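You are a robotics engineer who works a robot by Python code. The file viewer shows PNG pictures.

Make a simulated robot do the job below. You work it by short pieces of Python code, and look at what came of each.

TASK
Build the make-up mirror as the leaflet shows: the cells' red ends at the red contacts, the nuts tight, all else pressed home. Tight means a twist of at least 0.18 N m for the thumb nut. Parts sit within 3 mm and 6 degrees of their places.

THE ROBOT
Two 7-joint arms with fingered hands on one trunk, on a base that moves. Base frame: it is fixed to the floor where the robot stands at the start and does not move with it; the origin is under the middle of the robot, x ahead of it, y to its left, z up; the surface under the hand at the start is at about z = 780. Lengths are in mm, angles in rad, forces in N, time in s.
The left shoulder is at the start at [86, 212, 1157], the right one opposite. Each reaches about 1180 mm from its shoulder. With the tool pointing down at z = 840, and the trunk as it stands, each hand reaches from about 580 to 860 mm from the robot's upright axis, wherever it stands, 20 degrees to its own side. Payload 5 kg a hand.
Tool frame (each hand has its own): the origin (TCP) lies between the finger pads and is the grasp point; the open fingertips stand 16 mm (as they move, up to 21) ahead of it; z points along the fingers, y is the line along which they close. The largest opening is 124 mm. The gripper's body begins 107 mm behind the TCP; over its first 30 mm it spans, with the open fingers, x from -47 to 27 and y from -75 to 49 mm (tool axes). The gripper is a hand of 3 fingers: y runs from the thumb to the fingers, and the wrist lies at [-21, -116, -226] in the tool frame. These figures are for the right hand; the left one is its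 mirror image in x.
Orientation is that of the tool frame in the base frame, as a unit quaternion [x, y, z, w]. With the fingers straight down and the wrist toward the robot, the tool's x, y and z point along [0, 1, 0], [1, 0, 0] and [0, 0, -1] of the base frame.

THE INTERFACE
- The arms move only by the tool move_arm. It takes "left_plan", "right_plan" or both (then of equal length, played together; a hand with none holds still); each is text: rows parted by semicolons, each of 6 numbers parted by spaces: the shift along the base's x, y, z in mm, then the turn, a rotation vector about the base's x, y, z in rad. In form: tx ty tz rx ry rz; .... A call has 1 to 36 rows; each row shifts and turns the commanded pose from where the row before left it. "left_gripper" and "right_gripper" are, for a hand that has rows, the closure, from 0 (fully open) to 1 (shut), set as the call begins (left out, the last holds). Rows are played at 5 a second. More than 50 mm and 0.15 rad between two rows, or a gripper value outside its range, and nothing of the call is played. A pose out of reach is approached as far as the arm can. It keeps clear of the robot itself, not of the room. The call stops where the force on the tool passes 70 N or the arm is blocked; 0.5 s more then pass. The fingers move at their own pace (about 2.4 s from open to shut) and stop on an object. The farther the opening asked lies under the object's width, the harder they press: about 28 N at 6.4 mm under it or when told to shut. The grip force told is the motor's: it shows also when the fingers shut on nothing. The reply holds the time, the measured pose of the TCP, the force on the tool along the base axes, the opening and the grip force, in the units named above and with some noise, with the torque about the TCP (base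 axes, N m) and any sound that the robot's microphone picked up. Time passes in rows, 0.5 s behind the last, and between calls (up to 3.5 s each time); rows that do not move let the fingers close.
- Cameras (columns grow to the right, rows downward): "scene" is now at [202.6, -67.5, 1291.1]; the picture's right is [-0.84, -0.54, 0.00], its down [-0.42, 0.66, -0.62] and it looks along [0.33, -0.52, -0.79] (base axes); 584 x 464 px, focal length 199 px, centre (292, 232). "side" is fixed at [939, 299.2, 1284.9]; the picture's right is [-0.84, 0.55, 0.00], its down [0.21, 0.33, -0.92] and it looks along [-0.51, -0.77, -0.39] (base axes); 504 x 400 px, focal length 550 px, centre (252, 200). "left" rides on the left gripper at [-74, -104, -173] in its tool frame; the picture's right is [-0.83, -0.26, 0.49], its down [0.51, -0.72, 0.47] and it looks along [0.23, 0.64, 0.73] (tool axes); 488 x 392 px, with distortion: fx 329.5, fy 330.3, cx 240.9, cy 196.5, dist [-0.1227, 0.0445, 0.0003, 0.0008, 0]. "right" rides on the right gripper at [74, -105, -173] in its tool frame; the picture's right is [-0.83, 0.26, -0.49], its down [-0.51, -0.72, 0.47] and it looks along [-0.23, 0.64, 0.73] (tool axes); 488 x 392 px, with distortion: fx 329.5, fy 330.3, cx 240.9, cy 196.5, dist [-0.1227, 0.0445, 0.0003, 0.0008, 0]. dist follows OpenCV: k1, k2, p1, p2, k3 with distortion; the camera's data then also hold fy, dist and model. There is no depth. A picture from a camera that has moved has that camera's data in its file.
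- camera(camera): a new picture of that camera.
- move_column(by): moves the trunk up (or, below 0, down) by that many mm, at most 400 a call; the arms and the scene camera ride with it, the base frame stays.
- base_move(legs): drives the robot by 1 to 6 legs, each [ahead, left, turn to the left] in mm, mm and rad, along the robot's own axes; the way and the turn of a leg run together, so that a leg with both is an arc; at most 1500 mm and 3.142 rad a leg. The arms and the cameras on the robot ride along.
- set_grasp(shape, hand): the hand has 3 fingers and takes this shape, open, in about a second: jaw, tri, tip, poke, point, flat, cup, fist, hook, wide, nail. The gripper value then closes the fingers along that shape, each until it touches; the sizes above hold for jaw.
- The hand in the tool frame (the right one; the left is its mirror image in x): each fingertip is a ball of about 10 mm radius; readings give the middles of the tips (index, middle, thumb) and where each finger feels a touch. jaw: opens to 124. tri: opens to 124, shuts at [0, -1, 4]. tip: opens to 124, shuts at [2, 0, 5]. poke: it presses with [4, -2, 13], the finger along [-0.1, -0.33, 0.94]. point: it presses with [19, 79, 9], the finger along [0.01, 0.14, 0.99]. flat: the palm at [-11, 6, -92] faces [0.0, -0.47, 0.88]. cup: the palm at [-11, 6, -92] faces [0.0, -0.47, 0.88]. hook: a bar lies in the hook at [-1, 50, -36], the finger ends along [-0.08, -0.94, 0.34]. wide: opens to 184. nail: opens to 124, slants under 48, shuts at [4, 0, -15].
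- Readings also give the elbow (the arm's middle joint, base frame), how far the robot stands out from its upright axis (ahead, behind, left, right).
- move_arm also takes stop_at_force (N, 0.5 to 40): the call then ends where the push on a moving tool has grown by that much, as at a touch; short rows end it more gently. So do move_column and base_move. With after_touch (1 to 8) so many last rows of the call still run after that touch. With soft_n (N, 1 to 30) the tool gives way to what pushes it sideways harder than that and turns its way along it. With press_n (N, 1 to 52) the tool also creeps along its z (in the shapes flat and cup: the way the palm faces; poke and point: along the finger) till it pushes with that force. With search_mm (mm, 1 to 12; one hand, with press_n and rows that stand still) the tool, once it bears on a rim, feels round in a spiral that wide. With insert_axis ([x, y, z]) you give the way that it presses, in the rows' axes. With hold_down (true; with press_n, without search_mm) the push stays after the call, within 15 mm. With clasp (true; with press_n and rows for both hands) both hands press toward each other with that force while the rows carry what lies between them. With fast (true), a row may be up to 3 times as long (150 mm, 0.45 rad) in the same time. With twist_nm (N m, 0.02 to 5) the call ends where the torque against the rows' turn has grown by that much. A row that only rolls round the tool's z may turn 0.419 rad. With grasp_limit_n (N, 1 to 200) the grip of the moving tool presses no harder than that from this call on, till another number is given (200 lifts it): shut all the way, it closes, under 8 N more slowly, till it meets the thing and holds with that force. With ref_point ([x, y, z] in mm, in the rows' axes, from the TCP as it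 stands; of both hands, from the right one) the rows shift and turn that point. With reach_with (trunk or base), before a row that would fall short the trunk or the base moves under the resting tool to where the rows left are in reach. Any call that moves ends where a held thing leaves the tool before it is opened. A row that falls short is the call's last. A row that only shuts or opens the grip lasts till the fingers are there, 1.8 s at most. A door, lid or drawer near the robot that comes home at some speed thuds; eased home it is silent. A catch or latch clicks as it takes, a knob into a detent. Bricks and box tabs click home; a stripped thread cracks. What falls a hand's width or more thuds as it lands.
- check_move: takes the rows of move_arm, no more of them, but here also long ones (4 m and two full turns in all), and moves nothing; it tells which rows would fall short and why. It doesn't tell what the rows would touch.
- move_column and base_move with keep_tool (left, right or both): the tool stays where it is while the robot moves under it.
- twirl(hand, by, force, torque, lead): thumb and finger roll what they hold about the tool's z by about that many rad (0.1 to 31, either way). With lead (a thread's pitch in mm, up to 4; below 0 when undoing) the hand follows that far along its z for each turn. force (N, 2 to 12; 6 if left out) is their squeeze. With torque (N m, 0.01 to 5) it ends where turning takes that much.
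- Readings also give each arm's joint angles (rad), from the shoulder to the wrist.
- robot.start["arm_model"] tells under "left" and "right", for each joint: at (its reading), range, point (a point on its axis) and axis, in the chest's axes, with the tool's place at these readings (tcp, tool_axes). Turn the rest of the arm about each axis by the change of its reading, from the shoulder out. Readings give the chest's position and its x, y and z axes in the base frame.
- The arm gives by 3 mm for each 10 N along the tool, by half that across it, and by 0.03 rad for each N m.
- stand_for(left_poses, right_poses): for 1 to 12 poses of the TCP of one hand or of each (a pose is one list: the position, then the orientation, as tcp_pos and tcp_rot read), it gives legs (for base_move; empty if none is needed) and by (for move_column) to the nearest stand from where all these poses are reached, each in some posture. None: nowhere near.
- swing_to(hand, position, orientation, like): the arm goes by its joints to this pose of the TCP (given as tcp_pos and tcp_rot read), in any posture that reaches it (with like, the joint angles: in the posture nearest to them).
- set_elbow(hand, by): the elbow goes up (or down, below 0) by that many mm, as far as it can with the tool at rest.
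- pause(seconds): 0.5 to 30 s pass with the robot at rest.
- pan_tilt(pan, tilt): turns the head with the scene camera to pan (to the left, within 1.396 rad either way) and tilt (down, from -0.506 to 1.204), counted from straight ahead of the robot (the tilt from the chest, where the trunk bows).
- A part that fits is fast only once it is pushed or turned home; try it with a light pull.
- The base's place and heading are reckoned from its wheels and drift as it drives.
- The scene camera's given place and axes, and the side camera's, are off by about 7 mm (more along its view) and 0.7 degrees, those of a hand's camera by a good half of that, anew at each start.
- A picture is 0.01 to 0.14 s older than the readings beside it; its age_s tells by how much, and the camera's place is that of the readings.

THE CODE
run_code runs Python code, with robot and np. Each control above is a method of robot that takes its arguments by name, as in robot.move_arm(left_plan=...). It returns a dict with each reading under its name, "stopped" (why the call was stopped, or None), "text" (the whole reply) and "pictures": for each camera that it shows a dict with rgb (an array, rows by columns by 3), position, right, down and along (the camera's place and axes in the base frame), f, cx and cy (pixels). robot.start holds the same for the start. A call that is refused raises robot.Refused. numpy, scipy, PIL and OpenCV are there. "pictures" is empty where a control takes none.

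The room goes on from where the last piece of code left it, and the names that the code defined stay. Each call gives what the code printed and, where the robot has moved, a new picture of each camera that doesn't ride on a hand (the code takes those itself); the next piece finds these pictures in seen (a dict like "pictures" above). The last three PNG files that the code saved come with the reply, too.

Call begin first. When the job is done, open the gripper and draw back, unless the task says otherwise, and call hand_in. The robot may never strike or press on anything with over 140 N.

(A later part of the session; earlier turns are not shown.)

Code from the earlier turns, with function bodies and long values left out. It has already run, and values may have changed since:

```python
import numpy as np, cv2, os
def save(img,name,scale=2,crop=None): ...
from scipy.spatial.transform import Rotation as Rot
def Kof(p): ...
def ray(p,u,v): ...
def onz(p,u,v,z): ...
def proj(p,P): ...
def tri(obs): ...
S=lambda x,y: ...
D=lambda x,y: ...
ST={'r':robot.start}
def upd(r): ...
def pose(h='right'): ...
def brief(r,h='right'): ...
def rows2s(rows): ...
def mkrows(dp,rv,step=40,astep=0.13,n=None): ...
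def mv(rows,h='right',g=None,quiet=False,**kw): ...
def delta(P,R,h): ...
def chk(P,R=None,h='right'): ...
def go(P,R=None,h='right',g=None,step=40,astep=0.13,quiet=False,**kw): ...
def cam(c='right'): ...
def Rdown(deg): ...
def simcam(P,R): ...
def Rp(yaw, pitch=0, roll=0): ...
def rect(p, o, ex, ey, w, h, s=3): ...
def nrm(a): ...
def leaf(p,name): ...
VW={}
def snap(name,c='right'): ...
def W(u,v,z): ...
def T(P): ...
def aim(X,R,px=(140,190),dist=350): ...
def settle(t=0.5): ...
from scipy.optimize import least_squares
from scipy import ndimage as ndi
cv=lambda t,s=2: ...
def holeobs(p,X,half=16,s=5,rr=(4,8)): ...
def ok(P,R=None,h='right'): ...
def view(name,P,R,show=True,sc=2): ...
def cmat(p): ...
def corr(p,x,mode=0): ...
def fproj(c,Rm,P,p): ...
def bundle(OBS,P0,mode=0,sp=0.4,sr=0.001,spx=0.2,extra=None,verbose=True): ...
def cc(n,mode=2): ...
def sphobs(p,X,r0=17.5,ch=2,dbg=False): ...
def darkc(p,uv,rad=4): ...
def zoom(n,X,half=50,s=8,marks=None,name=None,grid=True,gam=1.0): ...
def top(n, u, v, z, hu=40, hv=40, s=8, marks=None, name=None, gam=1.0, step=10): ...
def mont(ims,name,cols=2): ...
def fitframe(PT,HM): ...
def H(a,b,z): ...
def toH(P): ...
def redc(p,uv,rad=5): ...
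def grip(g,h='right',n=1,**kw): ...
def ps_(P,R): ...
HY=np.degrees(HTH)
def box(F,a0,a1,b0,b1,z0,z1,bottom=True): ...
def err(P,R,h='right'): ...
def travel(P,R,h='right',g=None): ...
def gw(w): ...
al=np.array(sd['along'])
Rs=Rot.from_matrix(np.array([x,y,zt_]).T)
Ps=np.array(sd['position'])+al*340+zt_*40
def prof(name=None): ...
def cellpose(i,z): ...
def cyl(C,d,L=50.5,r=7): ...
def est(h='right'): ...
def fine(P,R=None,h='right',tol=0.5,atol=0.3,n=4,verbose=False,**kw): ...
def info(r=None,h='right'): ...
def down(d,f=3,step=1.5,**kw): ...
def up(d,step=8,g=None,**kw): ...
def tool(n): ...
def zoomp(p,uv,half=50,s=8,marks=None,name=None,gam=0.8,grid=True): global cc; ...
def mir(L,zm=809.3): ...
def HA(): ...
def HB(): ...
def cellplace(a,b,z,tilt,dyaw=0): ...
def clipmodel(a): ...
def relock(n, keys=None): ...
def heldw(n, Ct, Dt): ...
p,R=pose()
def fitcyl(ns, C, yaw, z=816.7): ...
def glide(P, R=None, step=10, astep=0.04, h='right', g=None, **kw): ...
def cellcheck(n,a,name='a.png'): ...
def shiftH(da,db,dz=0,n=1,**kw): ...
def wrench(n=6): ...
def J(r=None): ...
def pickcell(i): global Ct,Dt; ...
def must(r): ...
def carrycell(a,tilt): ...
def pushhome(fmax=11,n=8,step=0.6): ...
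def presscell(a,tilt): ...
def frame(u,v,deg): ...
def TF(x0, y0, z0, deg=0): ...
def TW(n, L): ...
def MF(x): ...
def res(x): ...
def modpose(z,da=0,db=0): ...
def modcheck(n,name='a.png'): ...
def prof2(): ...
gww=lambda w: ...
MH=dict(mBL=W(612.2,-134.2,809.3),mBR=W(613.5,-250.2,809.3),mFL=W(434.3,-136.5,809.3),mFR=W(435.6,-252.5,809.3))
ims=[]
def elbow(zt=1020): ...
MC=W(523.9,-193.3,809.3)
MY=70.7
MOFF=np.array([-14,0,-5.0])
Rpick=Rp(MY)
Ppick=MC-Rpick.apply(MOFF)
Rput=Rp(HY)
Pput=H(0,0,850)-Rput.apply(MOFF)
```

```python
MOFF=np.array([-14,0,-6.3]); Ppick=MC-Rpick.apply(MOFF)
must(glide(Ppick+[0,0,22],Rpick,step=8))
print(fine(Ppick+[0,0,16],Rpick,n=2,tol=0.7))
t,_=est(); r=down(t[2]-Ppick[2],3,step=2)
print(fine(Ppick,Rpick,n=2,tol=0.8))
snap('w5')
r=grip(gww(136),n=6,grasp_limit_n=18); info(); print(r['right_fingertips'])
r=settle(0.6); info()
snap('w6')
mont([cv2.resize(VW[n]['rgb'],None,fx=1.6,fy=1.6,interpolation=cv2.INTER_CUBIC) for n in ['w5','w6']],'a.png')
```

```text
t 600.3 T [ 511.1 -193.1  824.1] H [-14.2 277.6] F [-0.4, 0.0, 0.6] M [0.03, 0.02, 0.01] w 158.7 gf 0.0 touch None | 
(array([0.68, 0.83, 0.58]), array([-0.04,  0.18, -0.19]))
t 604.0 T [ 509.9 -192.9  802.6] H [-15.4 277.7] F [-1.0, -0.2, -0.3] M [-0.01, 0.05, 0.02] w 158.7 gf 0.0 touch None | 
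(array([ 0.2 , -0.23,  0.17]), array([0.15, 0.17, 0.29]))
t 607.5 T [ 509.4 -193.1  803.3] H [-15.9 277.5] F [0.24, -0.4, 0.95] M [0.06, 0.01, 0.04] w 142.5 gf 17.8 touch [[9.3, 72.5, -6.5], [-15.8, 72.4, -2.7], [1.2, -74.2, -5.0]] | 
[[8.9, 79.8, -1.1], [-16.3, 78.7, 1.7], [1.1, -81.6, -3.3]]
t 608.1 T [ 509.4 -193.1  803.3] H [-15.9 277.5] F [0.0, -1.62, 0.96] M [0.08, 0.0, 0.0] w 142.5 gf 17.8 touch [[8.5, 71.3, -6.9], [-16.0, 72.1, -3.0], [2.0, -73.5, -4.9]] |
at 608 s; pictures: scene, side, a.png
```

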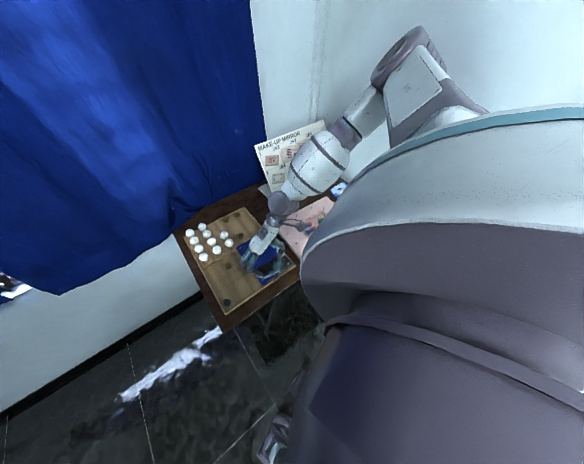

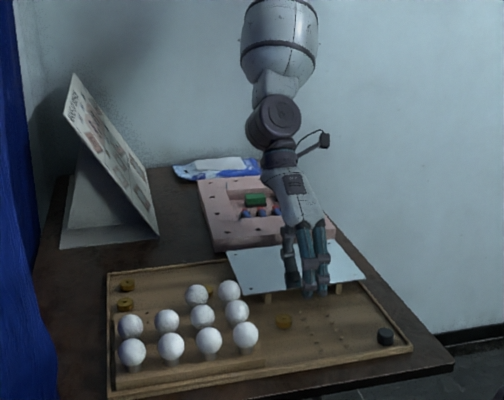

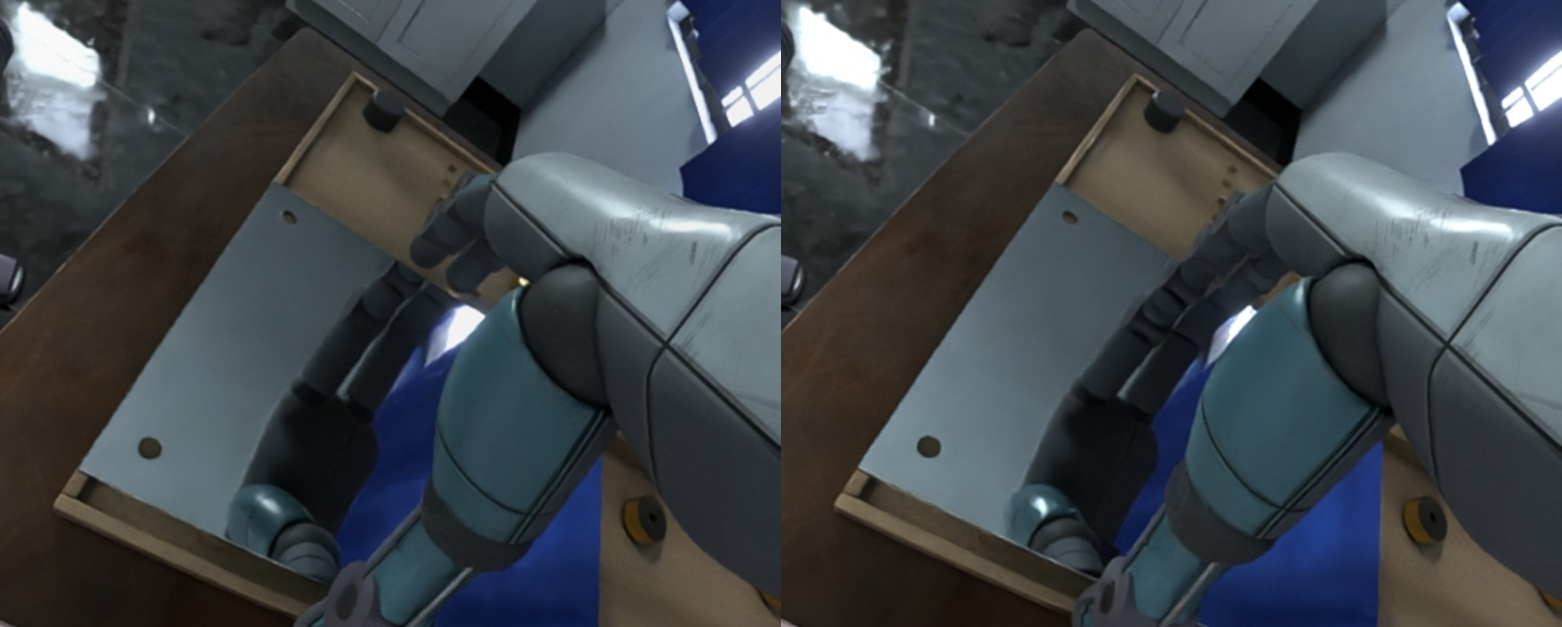

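```python
r=mv([[0,0,1.2,0,0,0]]*9+[[0]*6],quiet=True); info()
r=settle(0.6); info(); snap('w7'); print(r['right_fingertips'])
r=settle(2); info(); snap('w8')
def mholes(n,guess=None):
    q=tool(n); out=[]
    for y in (58,-58):
        X=np.array([75,y,-6.3]); uv=proj(q,X)[0]
        im=q['rgb'].astype(float); x0,y0=int(uv[0]),int(uv[1]); R_=16
        pa=im[y0-R_:y0+R_+1,x0-R_:x0+R_+1]; out.append(pa)
    return out
def holec(n,uv,rad):
    # centre of a hole that differs in colour from the mirror round it
    im=VW[n]['rgb'].astype(float); c=np.array(uv,float)
    for it in range(6):
        x,y=int(round(c[0])),int(round(c[1])); k=int(rad+4); yy,xx=np.mgrid[y-k:y+k+1,x-k:x+k+1]; I=im[yy,xx]; d=np.hypot(xx-c[0],yy-c[1])
        ring=(d>rad)&(d<rad+2.5); A=np.c_[np.ones(ring.sum()),xx[ring]-x,yy[ring]-y]; co=np.linalg.lstsq(A,I[ring],rcond=None)[0]
        bg=co[0]+(xx-x)[...,None]*co[1]+(yy-y)[...,None]*co[2]; w=np.linalg.norm(I-bg,axis=2)*(d<=rad); m=np.percentile(w[d<rad*0.6],60)
        w=np.clip((w/m-0.25)/0.5,0,1); c=np.array([(w*xx).sum(),(w*yy).sum()])/w.sum()
    return c
for n in ['w5','w6','w7','w8']:
    print(n,holec(n,(180.5,135),7),holec(n,(92.5,279),10.5))
mont([cv2.resize(VW[n]['rgb'],None,fx=1.6,fy=1.6,interpolation=cv2.INTER_CUBIC) for n in ['w6','w8']],'a.png')
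```

```text
t 610.2 T [ 509.3 -192.4  814.1] H [-16.  278.2] F [0.4, 0.5, -2.1] M [0.01, 0.04, 0.02] w 142.2 gf 17.6 touch [[8.6, 71.4, -6.3], [-14.6, 72.5, -2.6], [-0.1, -73.7, -4.4]] | 
t 610.8 T [ 509.4 -192.4  814. ] H [-15.9 278.3] F [-0.02, -0.01, -3.22] M [0.0, 0.01, -0.01] w 140.9 gf 17.9 touch [[9.3, 71.7, -4.7], [-15.7, 72.2, -1.4], [0.4, -74.7, -4.8]] | 
[[9.2, 80.1, -0.7], [-13.9, 78.6, 1.6], [-1.3, -82.0, -3.1]]
t 612.8 T [ 509.4 -192.4  814. ] H [-15.9 278.3] F [-0.15, -0.15, -3.09] M [0.02, 0.03, 0.02] w 140.8 gf 18.3 touch [[9.5, 71.9, -5.1], [-14.3, 72.3, -0.7], [0.2, -73.2, -5.4]] | 
w5 [180.462 135.156] [ 93.074 279.858]
w6 [180.085 135.305] [ 91.925 278.89 ]
w7 [178.007 137.403] [ 91.733 281.892]
w8 [177.68  137.709] [ 90.576 281.814]
at 613 s; pictures: scene, side, a.png
```

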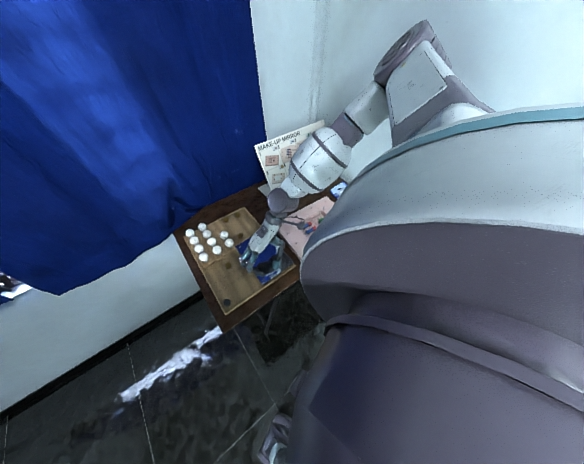

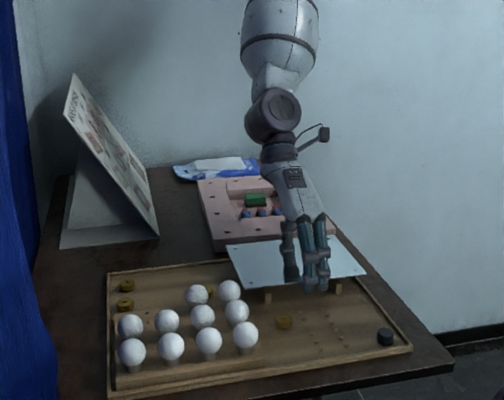

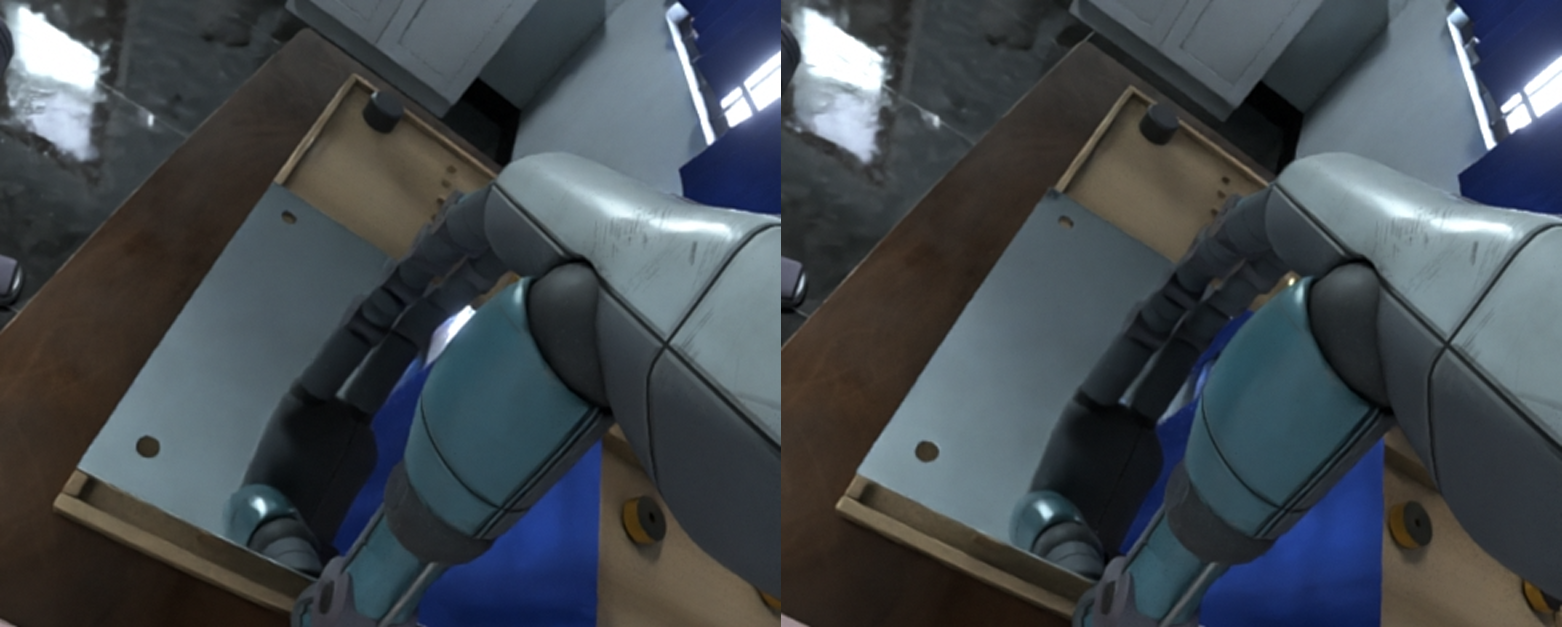

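```python
must(glide(pose()[0]*[1,1,0]+[0,0,848],None,step=6))
must(glide(H(0,14,848),Rput,step=14,astep=0.07)); J()
must(glide(H(0,14,836),Rput,step=4,stop_at_force=4))
r=settle(); info(); snap('w9'); relock('w9')
save(VW['w9']['rgb'],'a.png',3)
```

```text
t 614.7 T [ 509.2 -192.3  847.9] H [-16.2 278.4] F [1.0, -0.1, -3.1] M [0.0, 0.05, -0.01] w 140.8 gf 17.7 touch [[8.7, 71.9, -5.2], [-15.6, 71.7, -0.6], [-0.2, -74.0, -4.3]] | 
t 620.6 T [ 517.2 -457.9  847.8] H [ 1.6 13.2] F [-0.2, 0.2, -3.6] M [0.04, -0.05, -0.01] w 140.8 gf 17.7 touch [[8.8, 70.8, -5.4], [-15.8, 71.0, -0.5], [0.5, -75.6, -4.2]] | 
   J [-0.182, 1.951, -0.84, 2.135, 2.752, 0.614, -0.611] elbow [ 323. -590. 1493.]
t 622.2 T [ 514.8 -458.   834. ] H [-0.8 13.1] F [-0.2, -0.2, -3.6] M [0.04, -0.01, 0.04] w 140.8 gf 17.4 touch [[9.3, 71.4, -5.9], [-15.7, 71.2, -1.2], [-0.6, -75.2, -5.2]] | 
t 622.7 T [ 514.6 -457.8  834.1] H [-1.  13.2] F [0.1, -0.05, -2.81] M [0.01, -0.03, -0.02] w 140.8 gf 17.8 touch [[9.1, 71.1, -4.4], [-16.0, 70.7, -1.1], [0.2, -74.6, -5.3]] | 
relock w9 ['L1', 'L2', 'L3'] shift [0.02 0.38 0.64] rot mrad [ 0.2 -0.2 -0.4] rms 0.1
at 623 s; pictures: scene, side, a.png
```

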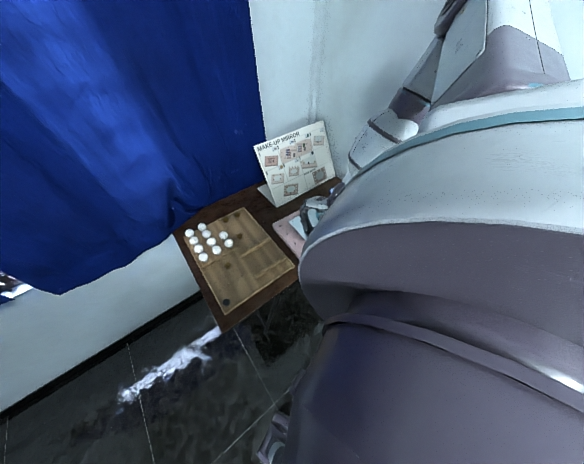

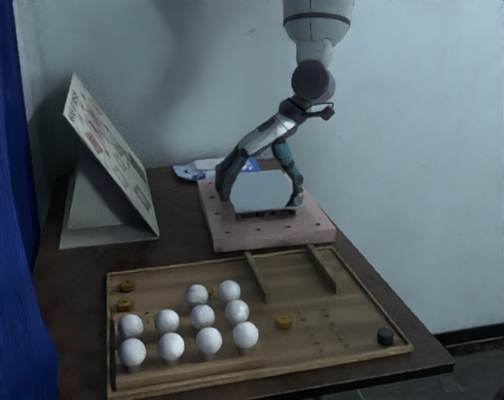

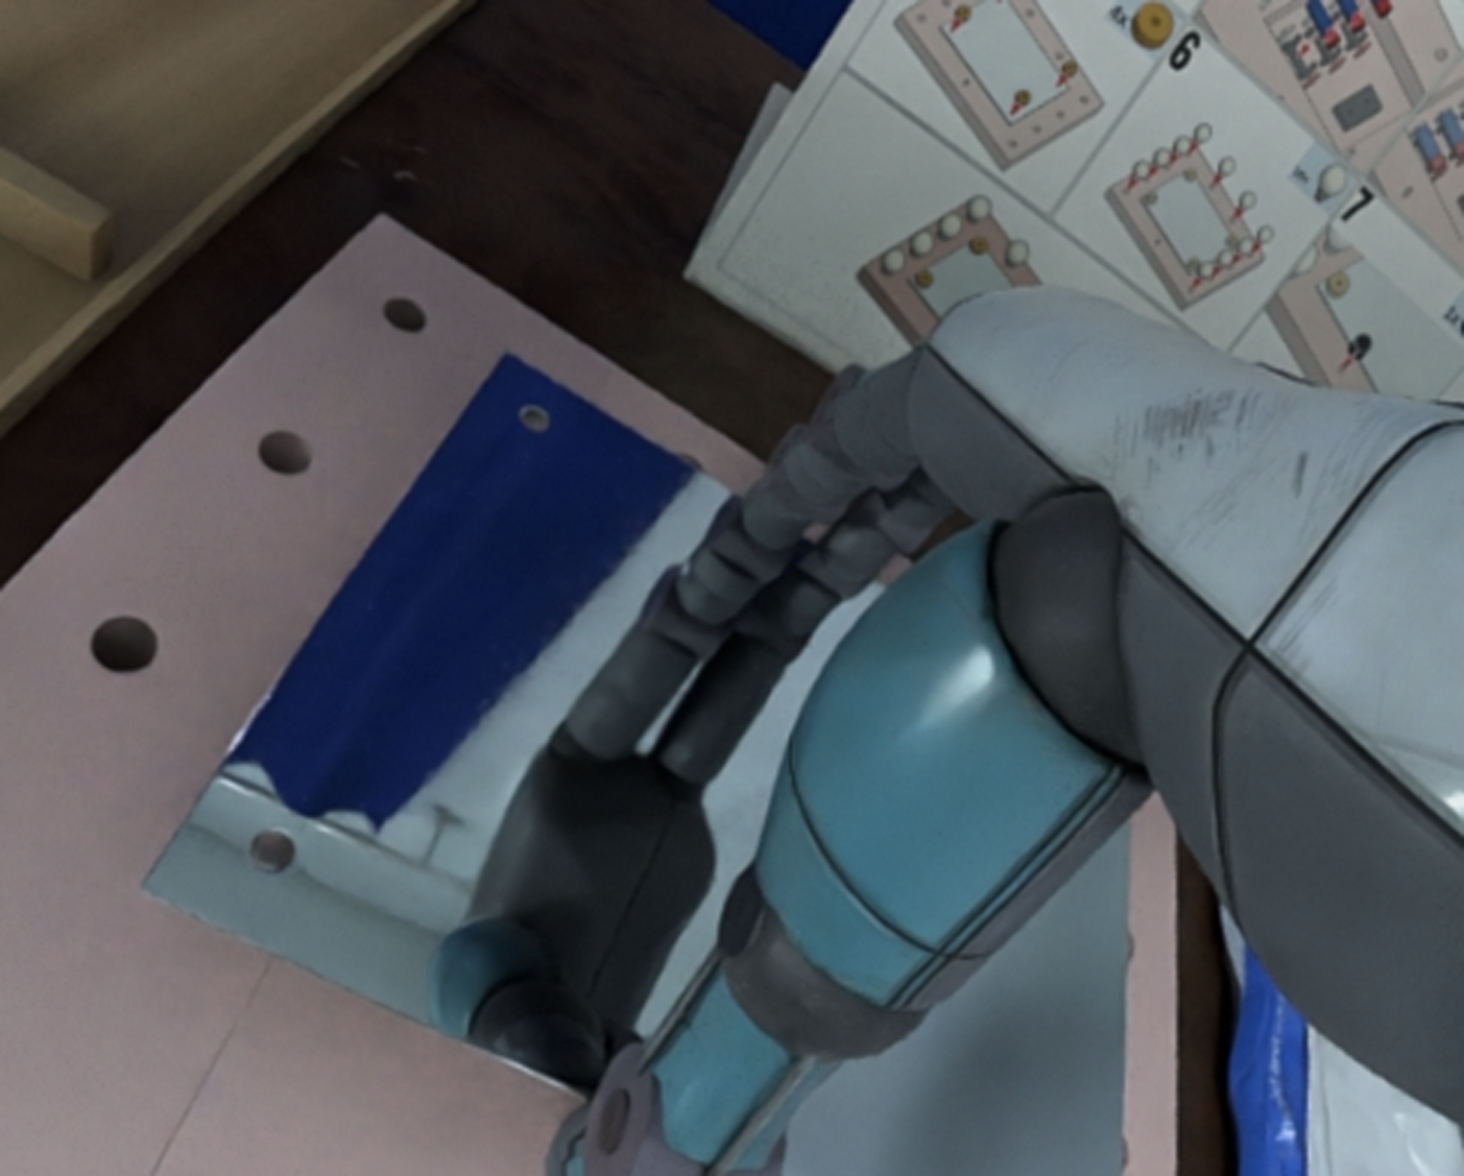

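```python
import inspect
info()
print(list(VW.keys()))
```

```text
t 622.7 T [ 514.6 -457.8  834.1] H [-1.  13.2] F [0.1, -0.05, -2.81] M [0.01, -0.03, -0.02] w 140.8 gf 17.8 touch [[9.1, 71.1, -4.4], [-16.0, 70.7, -1.1], [0.2, -74.6, -5.3]] | 
['h1', 'h2', 'h3', 'h4', 'h5', 'h6', 'h7', 'h8', 't1', 't2', 't3', 't4', 't5', 't6', 'k1', 'k2', 'k3', 't7', 't8', 'c0a', 'c0b', 'c0c', 'd1', 'd2', 'd3', 'e0', 'e1', 'e2', 'e3', 'e4', 'e5', 'e6', 'e7', 'e8', 'e9', 'e10', 'e11', 'e12', 'e13', 'e14', 'f1', 'g0', 'g1', 'g2', 'g3', 'g4', 'f2', 'g5', 'g6', 'g7', 'g8', 'f3', 'f4', 'g9', 'g10', 'g11', 'f5', 'f6', 'f7', 'm1', 'm2', 'm3', 'm4', 'm5', 'm6', 'm7', 'm8', 'm9', 'm10', 'm11', 'm12', 'w1', 'w2', 'w3', 'w4', 'w5', 'w6', 'w7', 'w8', 'w9']
at 623 s; pictures: none, as the robot has not moved
```

```python
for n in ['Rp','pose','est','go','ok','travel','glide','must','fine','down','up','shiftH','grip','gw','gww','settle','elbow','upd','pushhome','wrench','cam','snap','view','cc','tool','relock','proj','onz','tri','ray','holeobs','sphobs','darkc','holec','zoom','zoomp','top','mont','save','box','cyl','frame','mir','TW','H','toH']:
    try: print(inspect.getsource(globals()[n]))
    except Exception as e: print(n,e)
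snap('w10')
save(VW['w10']['rgb'],'w10',2)
p=cam('side'); save(p['rgb'],'side',2)
p=cam('scene'); save(p['rgb'],'scene',2)
```

```text
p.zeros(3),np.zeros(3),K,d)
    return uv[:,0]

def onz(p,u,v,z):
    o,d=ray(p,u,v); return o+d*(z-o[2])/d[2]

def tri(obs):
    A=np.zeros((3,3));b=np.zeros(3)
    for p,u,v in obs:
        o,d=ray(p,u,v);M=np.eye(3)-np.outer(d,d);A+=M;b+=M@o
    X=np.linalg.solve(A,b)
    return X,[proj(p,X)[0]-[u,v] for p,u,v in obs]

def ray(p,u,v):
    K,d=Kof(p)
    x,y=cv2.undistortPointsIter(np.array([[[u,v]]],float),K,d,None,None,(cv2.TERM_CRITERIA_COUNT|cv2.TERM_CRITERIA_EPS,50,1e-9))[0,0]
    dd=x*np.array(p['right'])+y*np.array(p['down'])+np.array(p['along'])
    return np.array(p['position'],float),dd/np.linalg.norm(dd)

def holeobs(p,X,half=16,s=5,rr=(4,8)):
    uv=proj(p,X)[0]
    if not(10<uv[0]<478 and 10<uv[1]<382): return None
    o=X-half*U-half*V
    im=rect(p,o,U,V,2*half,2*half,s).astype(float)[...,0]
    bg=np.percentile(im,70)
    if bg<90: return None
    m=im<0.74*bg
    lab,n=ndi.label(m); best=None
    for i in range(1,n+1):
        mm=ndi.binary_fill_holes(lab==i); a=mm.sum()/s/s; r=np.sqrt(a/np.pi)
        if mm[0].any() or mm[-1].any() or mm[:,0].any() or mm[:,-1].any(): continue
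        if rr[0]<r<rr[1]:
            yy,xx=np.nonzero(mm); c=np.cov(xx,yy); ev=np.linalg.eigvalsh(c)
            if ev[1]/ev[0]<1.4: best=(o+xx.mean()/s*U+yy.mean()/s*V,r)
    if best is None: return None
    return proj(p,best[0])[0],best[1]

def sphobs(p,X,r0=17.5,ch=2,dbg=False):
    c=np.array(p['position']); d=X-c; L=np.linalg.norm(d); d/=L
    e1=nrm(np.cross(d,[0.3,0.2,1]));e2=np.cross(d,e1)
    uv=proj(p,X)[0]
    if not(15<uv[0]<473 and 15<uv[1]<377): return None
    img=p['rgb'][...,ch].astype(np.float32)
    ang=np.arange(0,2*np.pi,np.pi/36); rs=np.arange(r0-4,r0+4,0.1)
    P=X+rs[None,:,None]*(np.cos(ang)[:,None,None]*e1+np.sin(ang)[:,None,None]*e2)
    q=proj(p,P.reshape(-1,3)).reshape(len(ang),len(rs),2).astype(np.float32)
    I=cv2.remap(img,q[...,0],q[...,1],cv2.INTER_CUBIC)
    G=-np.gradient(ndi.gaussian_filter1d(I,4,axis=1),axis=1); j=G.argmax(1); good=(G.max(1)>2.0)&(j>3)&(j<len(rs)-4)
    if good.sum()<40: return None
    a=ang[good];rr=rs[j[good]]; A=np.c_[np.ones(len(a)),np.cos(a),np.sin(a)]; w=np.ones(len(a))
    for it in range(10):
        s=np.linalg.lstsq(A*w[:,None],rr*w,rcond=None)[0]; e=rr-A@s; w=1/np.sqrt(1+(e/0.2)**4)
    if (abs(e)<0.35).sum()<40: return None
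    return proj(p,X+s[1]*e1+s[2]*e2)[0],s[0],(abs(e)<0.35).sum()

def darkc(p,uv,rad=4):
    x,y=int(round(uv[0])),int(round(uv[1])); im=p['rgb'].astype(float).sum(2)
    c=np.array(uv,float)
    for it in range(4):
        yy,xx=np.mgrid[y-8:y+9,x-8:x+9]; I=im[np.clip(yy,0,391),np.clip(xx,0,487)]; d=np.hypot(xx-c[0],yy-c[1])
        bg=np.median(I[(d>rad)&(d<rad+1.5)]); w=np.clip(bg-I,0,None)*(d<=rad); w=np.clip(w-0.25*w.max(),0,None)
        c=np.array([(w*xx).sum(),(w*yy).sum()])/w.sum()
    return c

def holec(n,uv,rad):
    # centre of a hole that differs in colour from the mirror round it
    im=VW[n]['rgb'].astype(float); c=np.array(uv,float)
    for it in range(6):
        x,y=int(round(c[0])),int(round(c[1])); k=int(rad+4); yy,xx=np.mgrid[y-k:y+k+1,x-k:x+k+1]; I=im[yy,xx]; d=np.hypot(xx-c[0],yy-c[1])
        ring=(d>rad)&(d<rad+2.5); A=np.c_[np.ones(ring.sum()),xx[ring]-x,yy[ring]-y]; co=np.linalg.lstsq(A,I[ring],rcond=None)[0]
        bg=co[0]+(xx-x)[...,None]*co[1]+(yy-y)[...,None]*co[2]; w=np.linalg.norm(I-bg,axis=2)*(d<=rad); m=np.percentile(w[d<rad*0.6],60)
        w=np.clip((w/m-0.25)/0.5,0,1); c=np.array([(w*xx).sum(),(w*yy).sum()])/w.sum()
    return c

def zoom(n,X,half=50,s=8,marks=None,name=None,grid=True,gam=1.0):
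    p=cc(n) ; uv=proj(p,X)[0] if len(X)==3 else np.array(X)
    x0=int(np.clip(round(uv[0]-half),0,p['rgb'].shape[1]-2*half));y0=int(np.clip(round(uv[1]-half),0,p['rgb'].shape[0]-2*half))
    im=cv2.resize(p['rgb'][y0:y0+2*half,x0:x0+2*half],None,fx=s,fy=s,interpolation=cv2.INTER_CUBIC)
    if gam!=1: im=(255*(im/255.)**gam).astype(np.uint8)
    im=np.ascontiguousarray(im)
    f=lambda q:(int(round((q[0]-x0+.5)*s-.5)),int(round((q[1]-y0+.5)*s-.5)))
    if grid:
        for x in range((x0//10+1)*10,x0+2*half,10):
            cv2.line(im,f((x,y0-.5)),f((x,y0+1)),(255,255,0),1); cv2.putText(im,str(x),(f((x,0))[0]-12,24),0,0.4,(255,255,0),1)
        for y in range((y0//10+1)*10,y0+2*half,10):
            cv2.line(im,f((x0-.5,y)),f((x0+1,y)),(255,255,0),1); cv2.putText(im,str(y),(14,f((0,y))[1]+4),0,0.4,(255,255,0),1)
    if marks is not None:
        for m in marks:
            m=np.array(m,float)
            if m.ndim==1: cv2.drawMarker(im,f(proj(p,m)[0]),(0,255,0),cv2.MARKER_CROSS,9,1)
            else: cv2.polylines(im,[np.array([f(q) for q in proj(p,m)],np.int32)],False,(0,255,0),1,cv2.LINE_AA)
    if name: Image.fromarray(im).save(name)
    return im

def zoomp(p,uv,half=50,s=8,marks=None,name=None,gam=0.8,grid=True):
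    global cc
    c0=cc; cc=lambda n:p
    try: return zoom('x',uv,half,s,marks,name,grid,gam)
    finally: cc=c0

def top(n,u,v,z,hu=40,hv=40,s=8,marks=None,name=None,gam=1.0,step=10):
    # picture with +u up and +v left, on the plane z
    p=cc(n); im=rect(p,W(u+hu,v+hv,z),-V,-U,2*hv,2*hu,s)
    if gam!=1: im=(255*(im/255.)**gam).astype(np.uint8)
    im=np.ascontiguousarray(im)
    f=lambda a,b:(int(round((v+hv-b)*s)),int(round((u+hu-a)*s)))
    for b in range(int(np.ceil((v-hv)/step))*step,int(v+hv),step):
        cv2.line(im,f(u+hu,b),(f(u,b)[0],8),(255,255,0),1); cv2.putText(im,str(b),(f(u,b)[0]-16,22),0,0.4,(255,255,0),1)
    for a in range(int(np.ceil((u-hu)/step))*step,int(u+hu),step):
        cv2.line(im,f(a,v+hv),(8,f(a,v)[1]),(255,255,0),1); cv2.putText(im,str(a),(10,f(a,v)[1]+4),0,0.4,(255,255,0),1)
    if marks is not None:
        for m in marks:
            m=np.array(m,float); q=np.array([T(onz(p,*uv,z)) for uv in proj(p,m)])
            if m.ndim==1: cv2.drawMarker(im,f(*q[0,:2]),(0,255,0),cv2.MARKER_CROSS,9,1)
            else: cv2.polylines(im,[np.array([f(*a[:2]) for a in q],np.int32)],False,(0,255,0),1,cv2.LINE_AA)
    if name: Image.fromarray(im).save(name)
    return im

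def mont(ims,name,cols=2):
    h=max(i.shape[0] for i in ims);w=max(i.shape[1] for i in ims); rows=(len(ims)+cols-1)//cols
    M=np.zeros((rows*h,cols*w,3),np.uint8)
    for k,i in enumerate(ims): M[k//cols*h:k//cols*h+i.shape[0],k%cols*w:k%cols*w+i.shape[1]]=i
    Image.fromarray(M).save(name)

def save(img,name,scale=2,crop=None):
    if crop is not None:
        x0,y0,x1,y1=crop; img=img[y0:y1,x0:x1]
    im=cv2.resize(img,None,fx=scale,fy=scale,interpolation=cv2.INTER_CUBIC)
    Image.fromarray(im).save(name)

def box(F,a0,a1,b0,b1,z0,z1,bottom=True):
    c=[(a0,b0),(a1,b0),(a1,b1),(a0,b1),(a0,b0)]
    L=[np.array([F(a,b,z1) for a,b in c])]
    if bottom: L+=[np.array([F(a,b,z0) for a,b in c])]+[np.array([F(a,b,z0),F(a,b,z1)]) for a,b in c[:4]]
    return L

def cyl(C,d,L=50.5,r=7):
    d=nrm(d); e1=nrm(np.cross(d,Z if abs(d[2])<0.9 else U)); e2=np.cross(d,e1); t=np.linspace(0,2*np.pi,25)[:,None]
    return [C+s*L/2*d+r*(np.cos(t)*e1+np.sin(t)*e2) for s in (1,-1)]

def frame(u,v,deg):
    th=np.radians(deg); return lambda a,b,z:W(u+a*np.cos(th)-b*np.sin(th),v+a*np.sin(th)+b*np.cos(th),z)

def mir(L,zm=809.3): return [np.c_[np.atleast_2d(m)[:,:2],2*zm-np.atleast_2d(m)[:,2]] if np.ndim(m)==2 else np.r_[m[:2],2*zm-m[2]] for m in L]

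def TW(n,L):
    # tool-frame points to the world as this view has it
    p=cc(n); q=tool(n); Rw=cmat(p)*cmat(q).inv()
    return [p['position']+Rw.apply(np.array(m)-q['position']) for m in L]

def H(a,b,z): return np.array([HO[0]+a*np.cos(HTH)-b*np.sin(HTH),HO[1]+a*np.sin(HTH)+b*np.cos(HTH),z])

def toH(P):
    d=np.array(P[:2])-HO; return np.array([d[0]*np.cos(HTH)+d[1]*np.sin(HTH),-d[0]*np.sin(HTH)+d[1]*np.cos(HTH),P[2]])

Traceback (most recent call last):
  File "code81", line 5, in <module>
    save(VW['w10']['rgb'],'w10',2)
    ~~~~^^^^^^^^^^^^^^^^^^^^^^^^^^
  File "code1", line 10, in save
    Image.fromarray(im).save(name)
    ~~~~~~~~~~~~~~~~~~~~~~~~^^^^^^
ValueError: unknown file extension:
at 623 s; pictures: none, as the robot has not moved
```

```python
save(VW['w10']['rgb'],'w10.png',2)
p=cam('side'); save(p['rgb'],'side.png',2)
p=cam('scene'); save(p['rgb'],'scene.png',2)
```

```text
at 623 s; pictures: w10.png, side.png, scene.png
```

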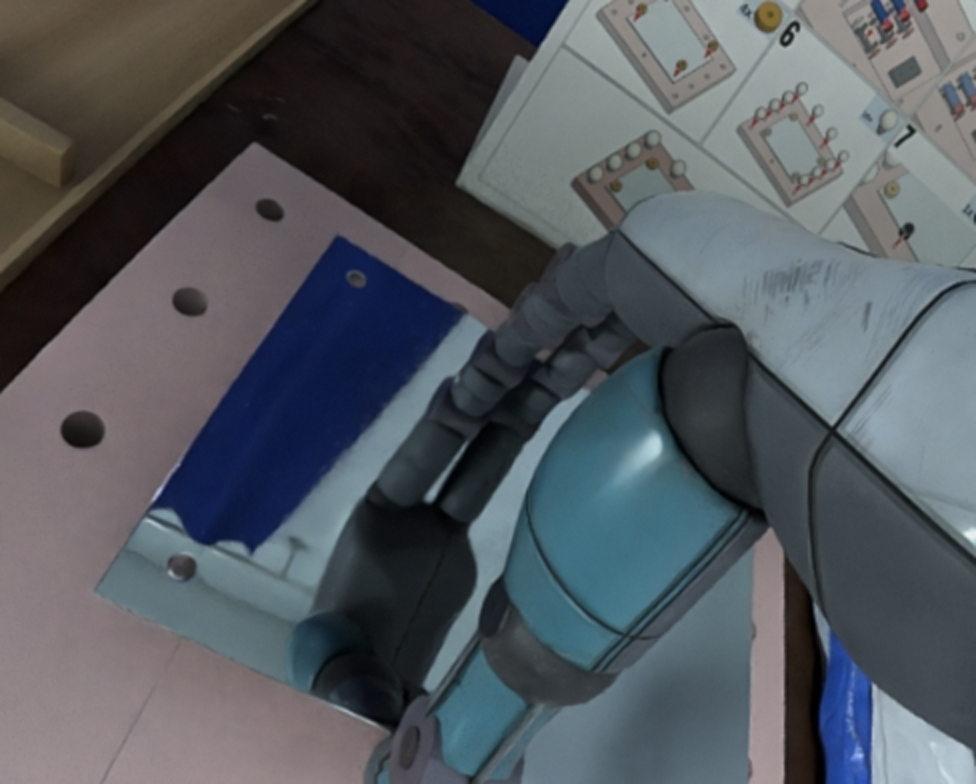

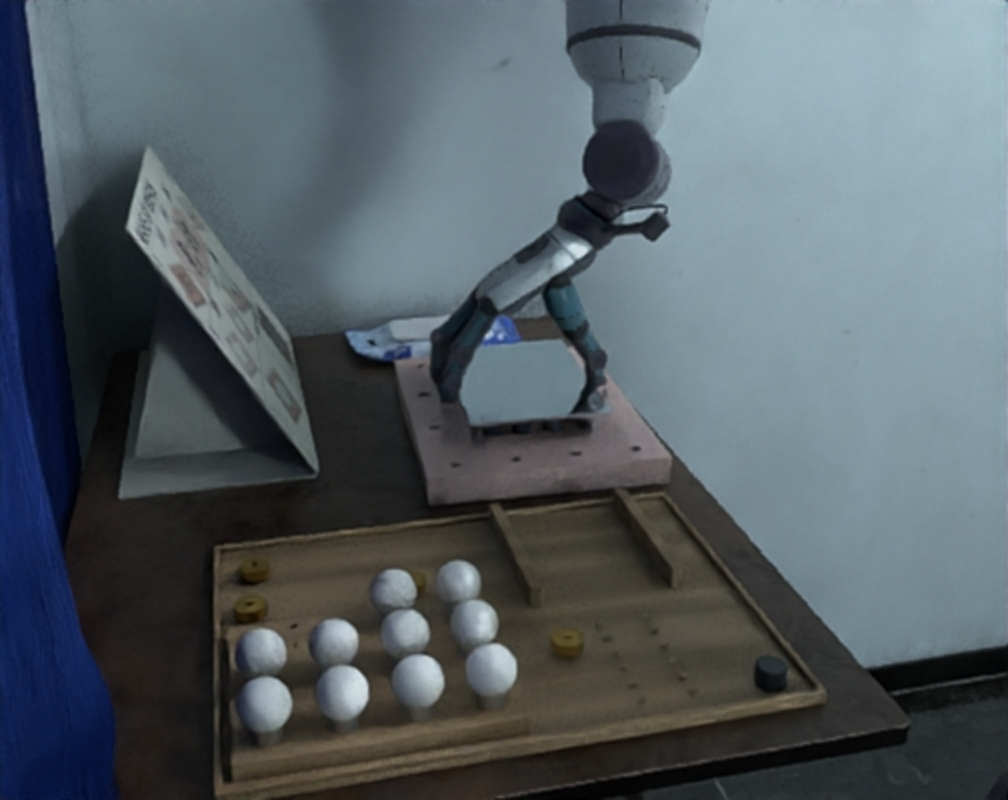

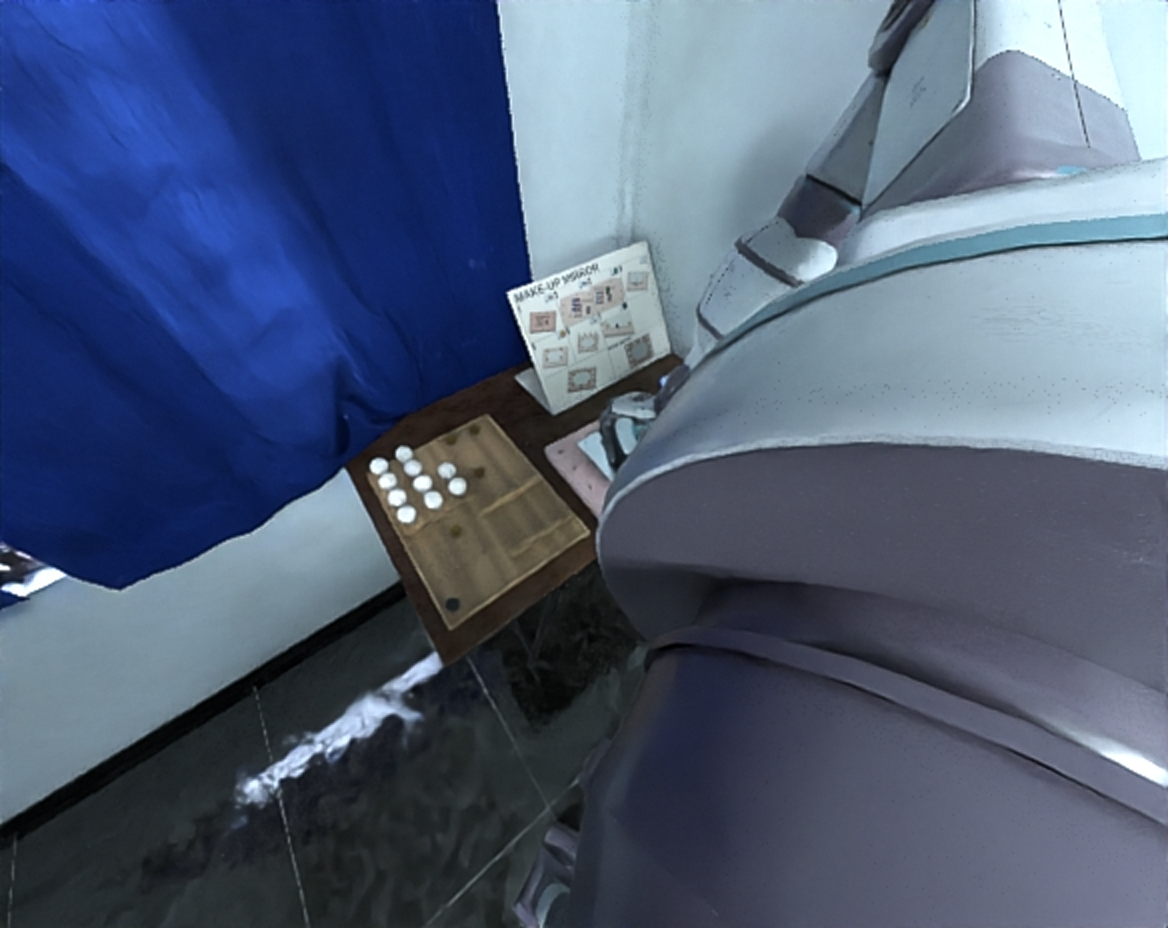

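```python
relock('w10')
print(MOFF)
h1=holec('w10',(177.7,139),6.0); h2=holec('w10',(90.5,283),8.5); print(h1,h2)
p=cc('w10')
def MP(x):
    Rm=Rot.from_euler('z',HY,degrees=True)*Rot.from_rotvec(x[3:6]*1e-2)
    C=H(x[0],x[1],x[2])
    return lambda a,b,dz=0: C+Rm.apply([a,b,dz])
def edgefit(n,A,B,N=40,w=3.0,t0=0.05,t1=0.95):
    # sub-pixel edge points near the projected segment A-B
    p=cc(n); im=ndi.gaussian_filter(p['rgb'].astype(np.float32),(0.6,0.6,0)); out=[]
    for t in np.linspace(t0,t1,N):
        q=proj(p,A+(B-A)*t)[0]; q2=proj(p,A+(B-A)*(t+0.005))[0]; d=(q2-q)/np.linalg.norm(q2-q); nn=np.array([-d[1],d[0]])
        if not(5<q[0]<483 and 5<q[1]<387): continue
        s=np.arange(-w,w,0.1); pts=(q[None]+s[:,None]*nn).astype(np.float32)
        I=cv2.remap(im,pts[None,:,0],pts[None,:,1],cv2.INTER_CUBIC)[0]
        G=np.linalg.norm(np.gradient(ndi.gaussian_filter1d(I,3,axis=0),axis=0),axis=1); j=G.argmax()
        if 3<j<len(s)-4 and G[j]>1.0: out.append(q+s[j]*nn)
    return np.array(out)
# first: points only
obs=[((58,89),h1),((-58,89),h2),((72.5,103.5),(168.5,117.5)),((-72.5,103.5),(47.5,296.5))]
def res0(x):
    M=MP(x); return np.concatenate([(proj(p,M(*ab))[0]-uv)/(0.3 if i<2 else 1.0) for i,(ab,uv) in enumerate(obs)]+[x[3:5]/2.0])
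s=least_squares(res0,[0,0,839,0,0,0]); print(s.x.round(2),res0(s.x).round(1))
x0=s.x; M=MP(x0)
outl=lambda M:[np.array([M(a,b) for a,b in zip(np.linspace(a0,a1,12),np.linspace(b0,b1,12))]) for (a0,b0,a1,b1) in [(72.5,103.5,-72.5,103.5),(-72.5,103.5,-72.5,-103.5),(-72.5,-103.5,72.5,-103.5),(72.5,-103.5,72.5,103.5)]]
zoom('w10',(244,196),half=196,s=3,marks=outl(M)+[M(a,b) for a in(58,-58) for b in (89,-89)],name='z1.png',grid=False,gam=0.8)
a=zoom('w10',h1,half=30,s=10,marks=outl(M),gam=0.8); b=zoom('w10',(75,290),half=35,s=9,marks=outl(M),gam=0.8); c=zoom('w10',(375,330),half=60,s=5,marks=outl(M),gam=0.8); d=zoom('w10',(160,340),half=50,s=6,marks=outl(M),gam=0.8)
mont([a,b,c,d],'z2.png')
```

```text
relock w10 ['L1', 'L2', 'L3'] shift [0.06 0.4  0.59] rot mrad [ 0.2 -0.2 -0.4] rms 0.07
[-14.    0.   -6.3]
[177.709 138.821] [ 90.978 283.029]
[ -1.01  -0.29 838.64  -0.64  -0.09   1.27] [ 0.   0.3  0.1  0.2 -0.3 -1.1 -0.2 -0.6 -0.3 -0. ]
at 623 s; pictures: z1.png, z2.png
```

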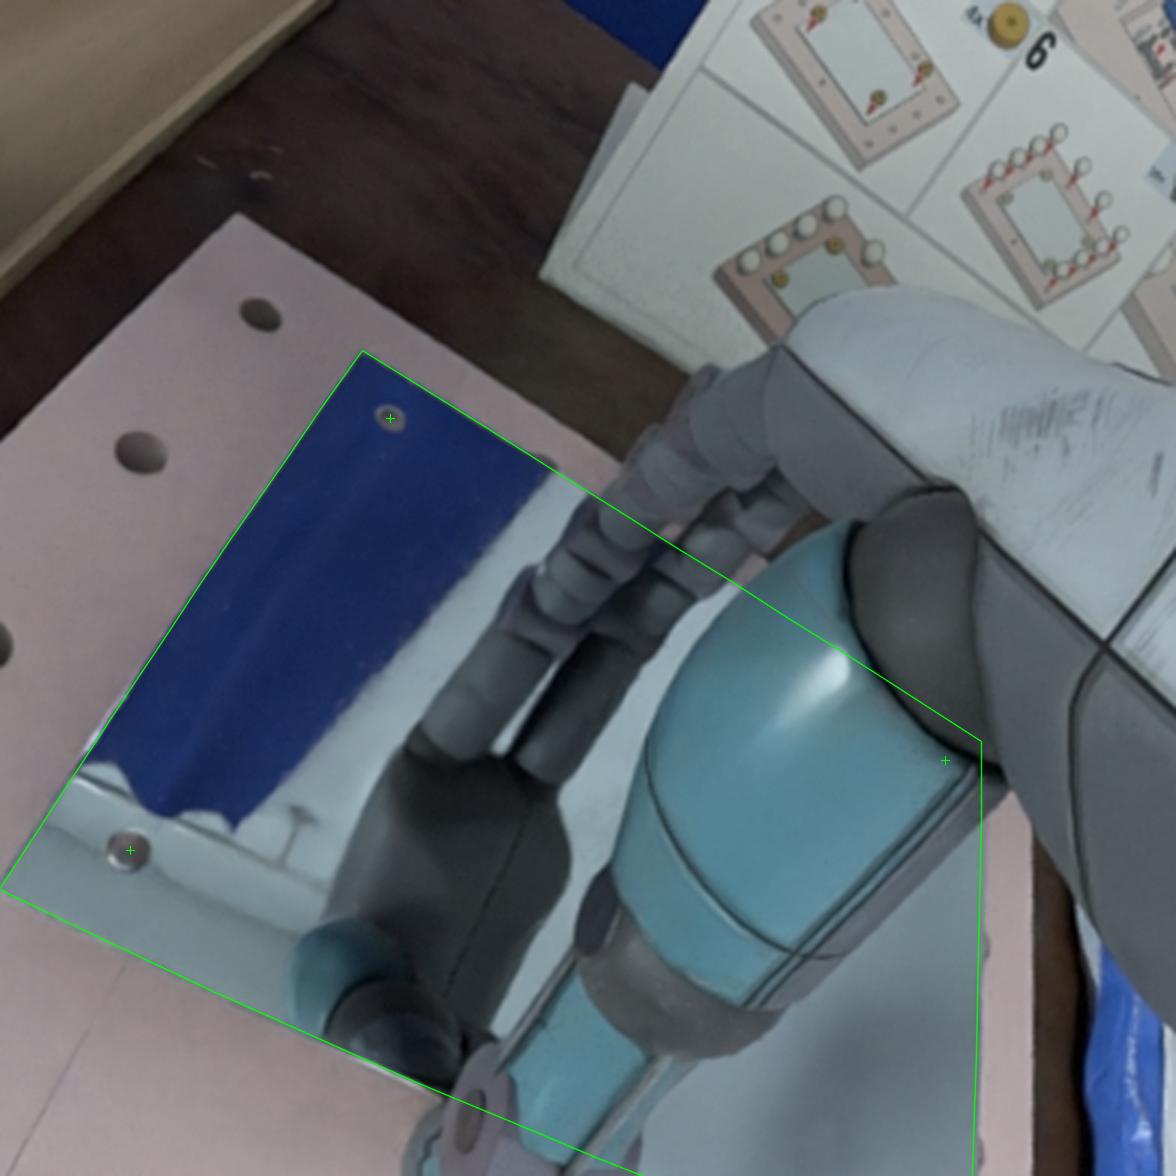

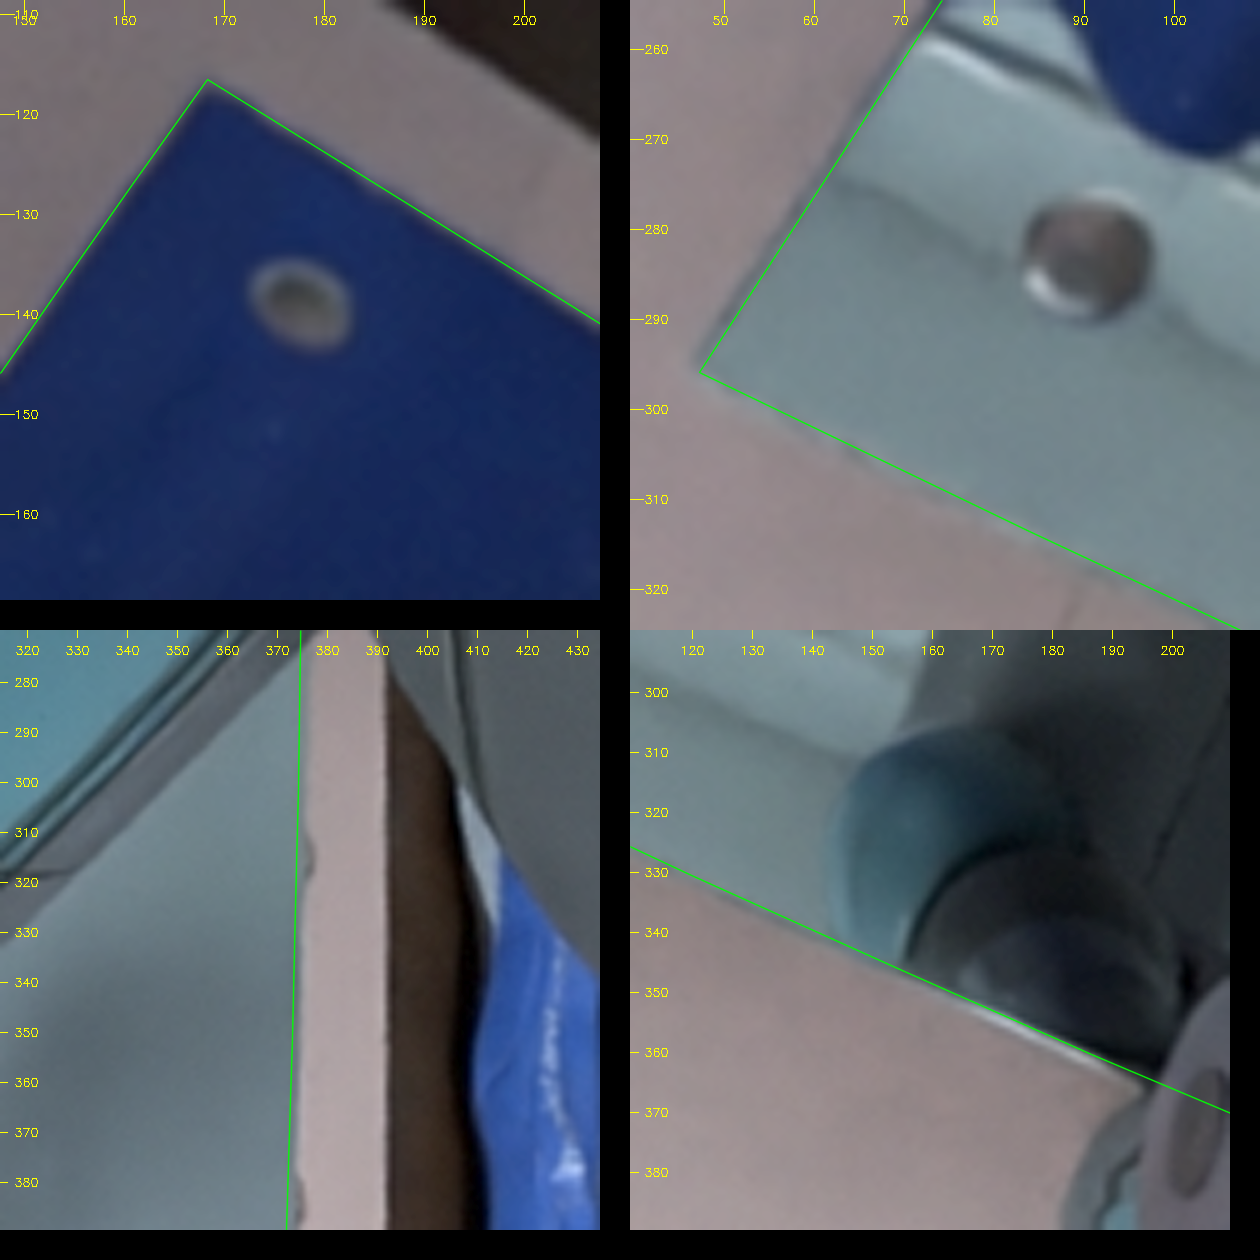

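```python
def mfit(n,x0,holes,segs,verbose=True):
    p=cc(n); x=np.array(x0,float)
    for it in range(2):
        M=MP(x); E=[]
        for (a0,b0,a1,b1,t0,t1) in segs:
            e=edgefit(n,M(a0,b0),M(a1,b1),30,3.0,t0,t1); E.append(((a0,b0,a1,b1),e))
        rays=[[ray(p,*uv) for uv in e] for _,e in E]
        def res(x,sep=False):
            M=MP(x); out=[(proj(p,M(*ab))[0]-uv)/0.25 for ab,uv in holes]
            for ((a0,b0,a1,b1),e),rr in zip(E,rays):
                if len(e)==0: continue
                A=M(a0,b0);B=M(a1,b1); o=np.array(p['position']); nn=nrm(np.cross(A-o,B-o))
                out.append(np.array([d@nn*330 for _,d in rr])/2.0)
            out.append(x[3:5]/3)
            return out if sep else np.concatenate(out)
        s=least_squares(res,x,loss='soft_l1'); x=s.x
    if verbose: print(n,x.round(2),[ (len(o),np.round(np.median(o),2)) for o in res(x,True)])
    return x
SEG=[(72.5,103.5,-72.5,103.5,0.05,0.7),(72.5,103.5,72.5,-103.5,0.02,0.22),(-72.5,103.5,-72.5,-103.5,0.02,0.2),(72.5,-103.5,-72.5,-103.5,0.25,0.7)]
xm=mfit('w10',x0,[((58,89),h1),((-58,89),h2)],SEG)
xm2=mfit('w9',x0,[((58,89),holec('w9',h1,6)),((-58,89),holec('w9',h2,8.5))],SEG)
print('yaw deg',np.degrees(xm[5]/100),np.degrees(xm2[5]/100), 'tool', (est()[1]*Rp(HY).inv()).as_rotvec(degrees=True).round(2))
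```

```text
w10 [ -1.38  -0.28 839.93  -1.15   0.61   1.26] [(2, np.float64(0.13)), (2, np.float64(-0.04)), (30, np.float64(0.0)), (30, np.float64(0.06)), (13, np.float64(-0.04)), (30, np.float64(-0.01)), (2, np.float64(-0.09))]
w9 [ -1.49  -0.29 840.07  -1.11   0.76   1.22] [(2, np.float64(0.13)), (2, np.float64(-0.02)), (30, np.float64(-0.0)), (30, np.float64(0.05)), (16, np.float64(0.0)), (30, np.float64(0.02)), (2, np.float64(-0.06))]
yaw deg 0.7230658417567081 0.7008053220124699 tool [ 0.24 -0.13  0.31]
at 623 s; pictures: none, as the robot has not moved
```

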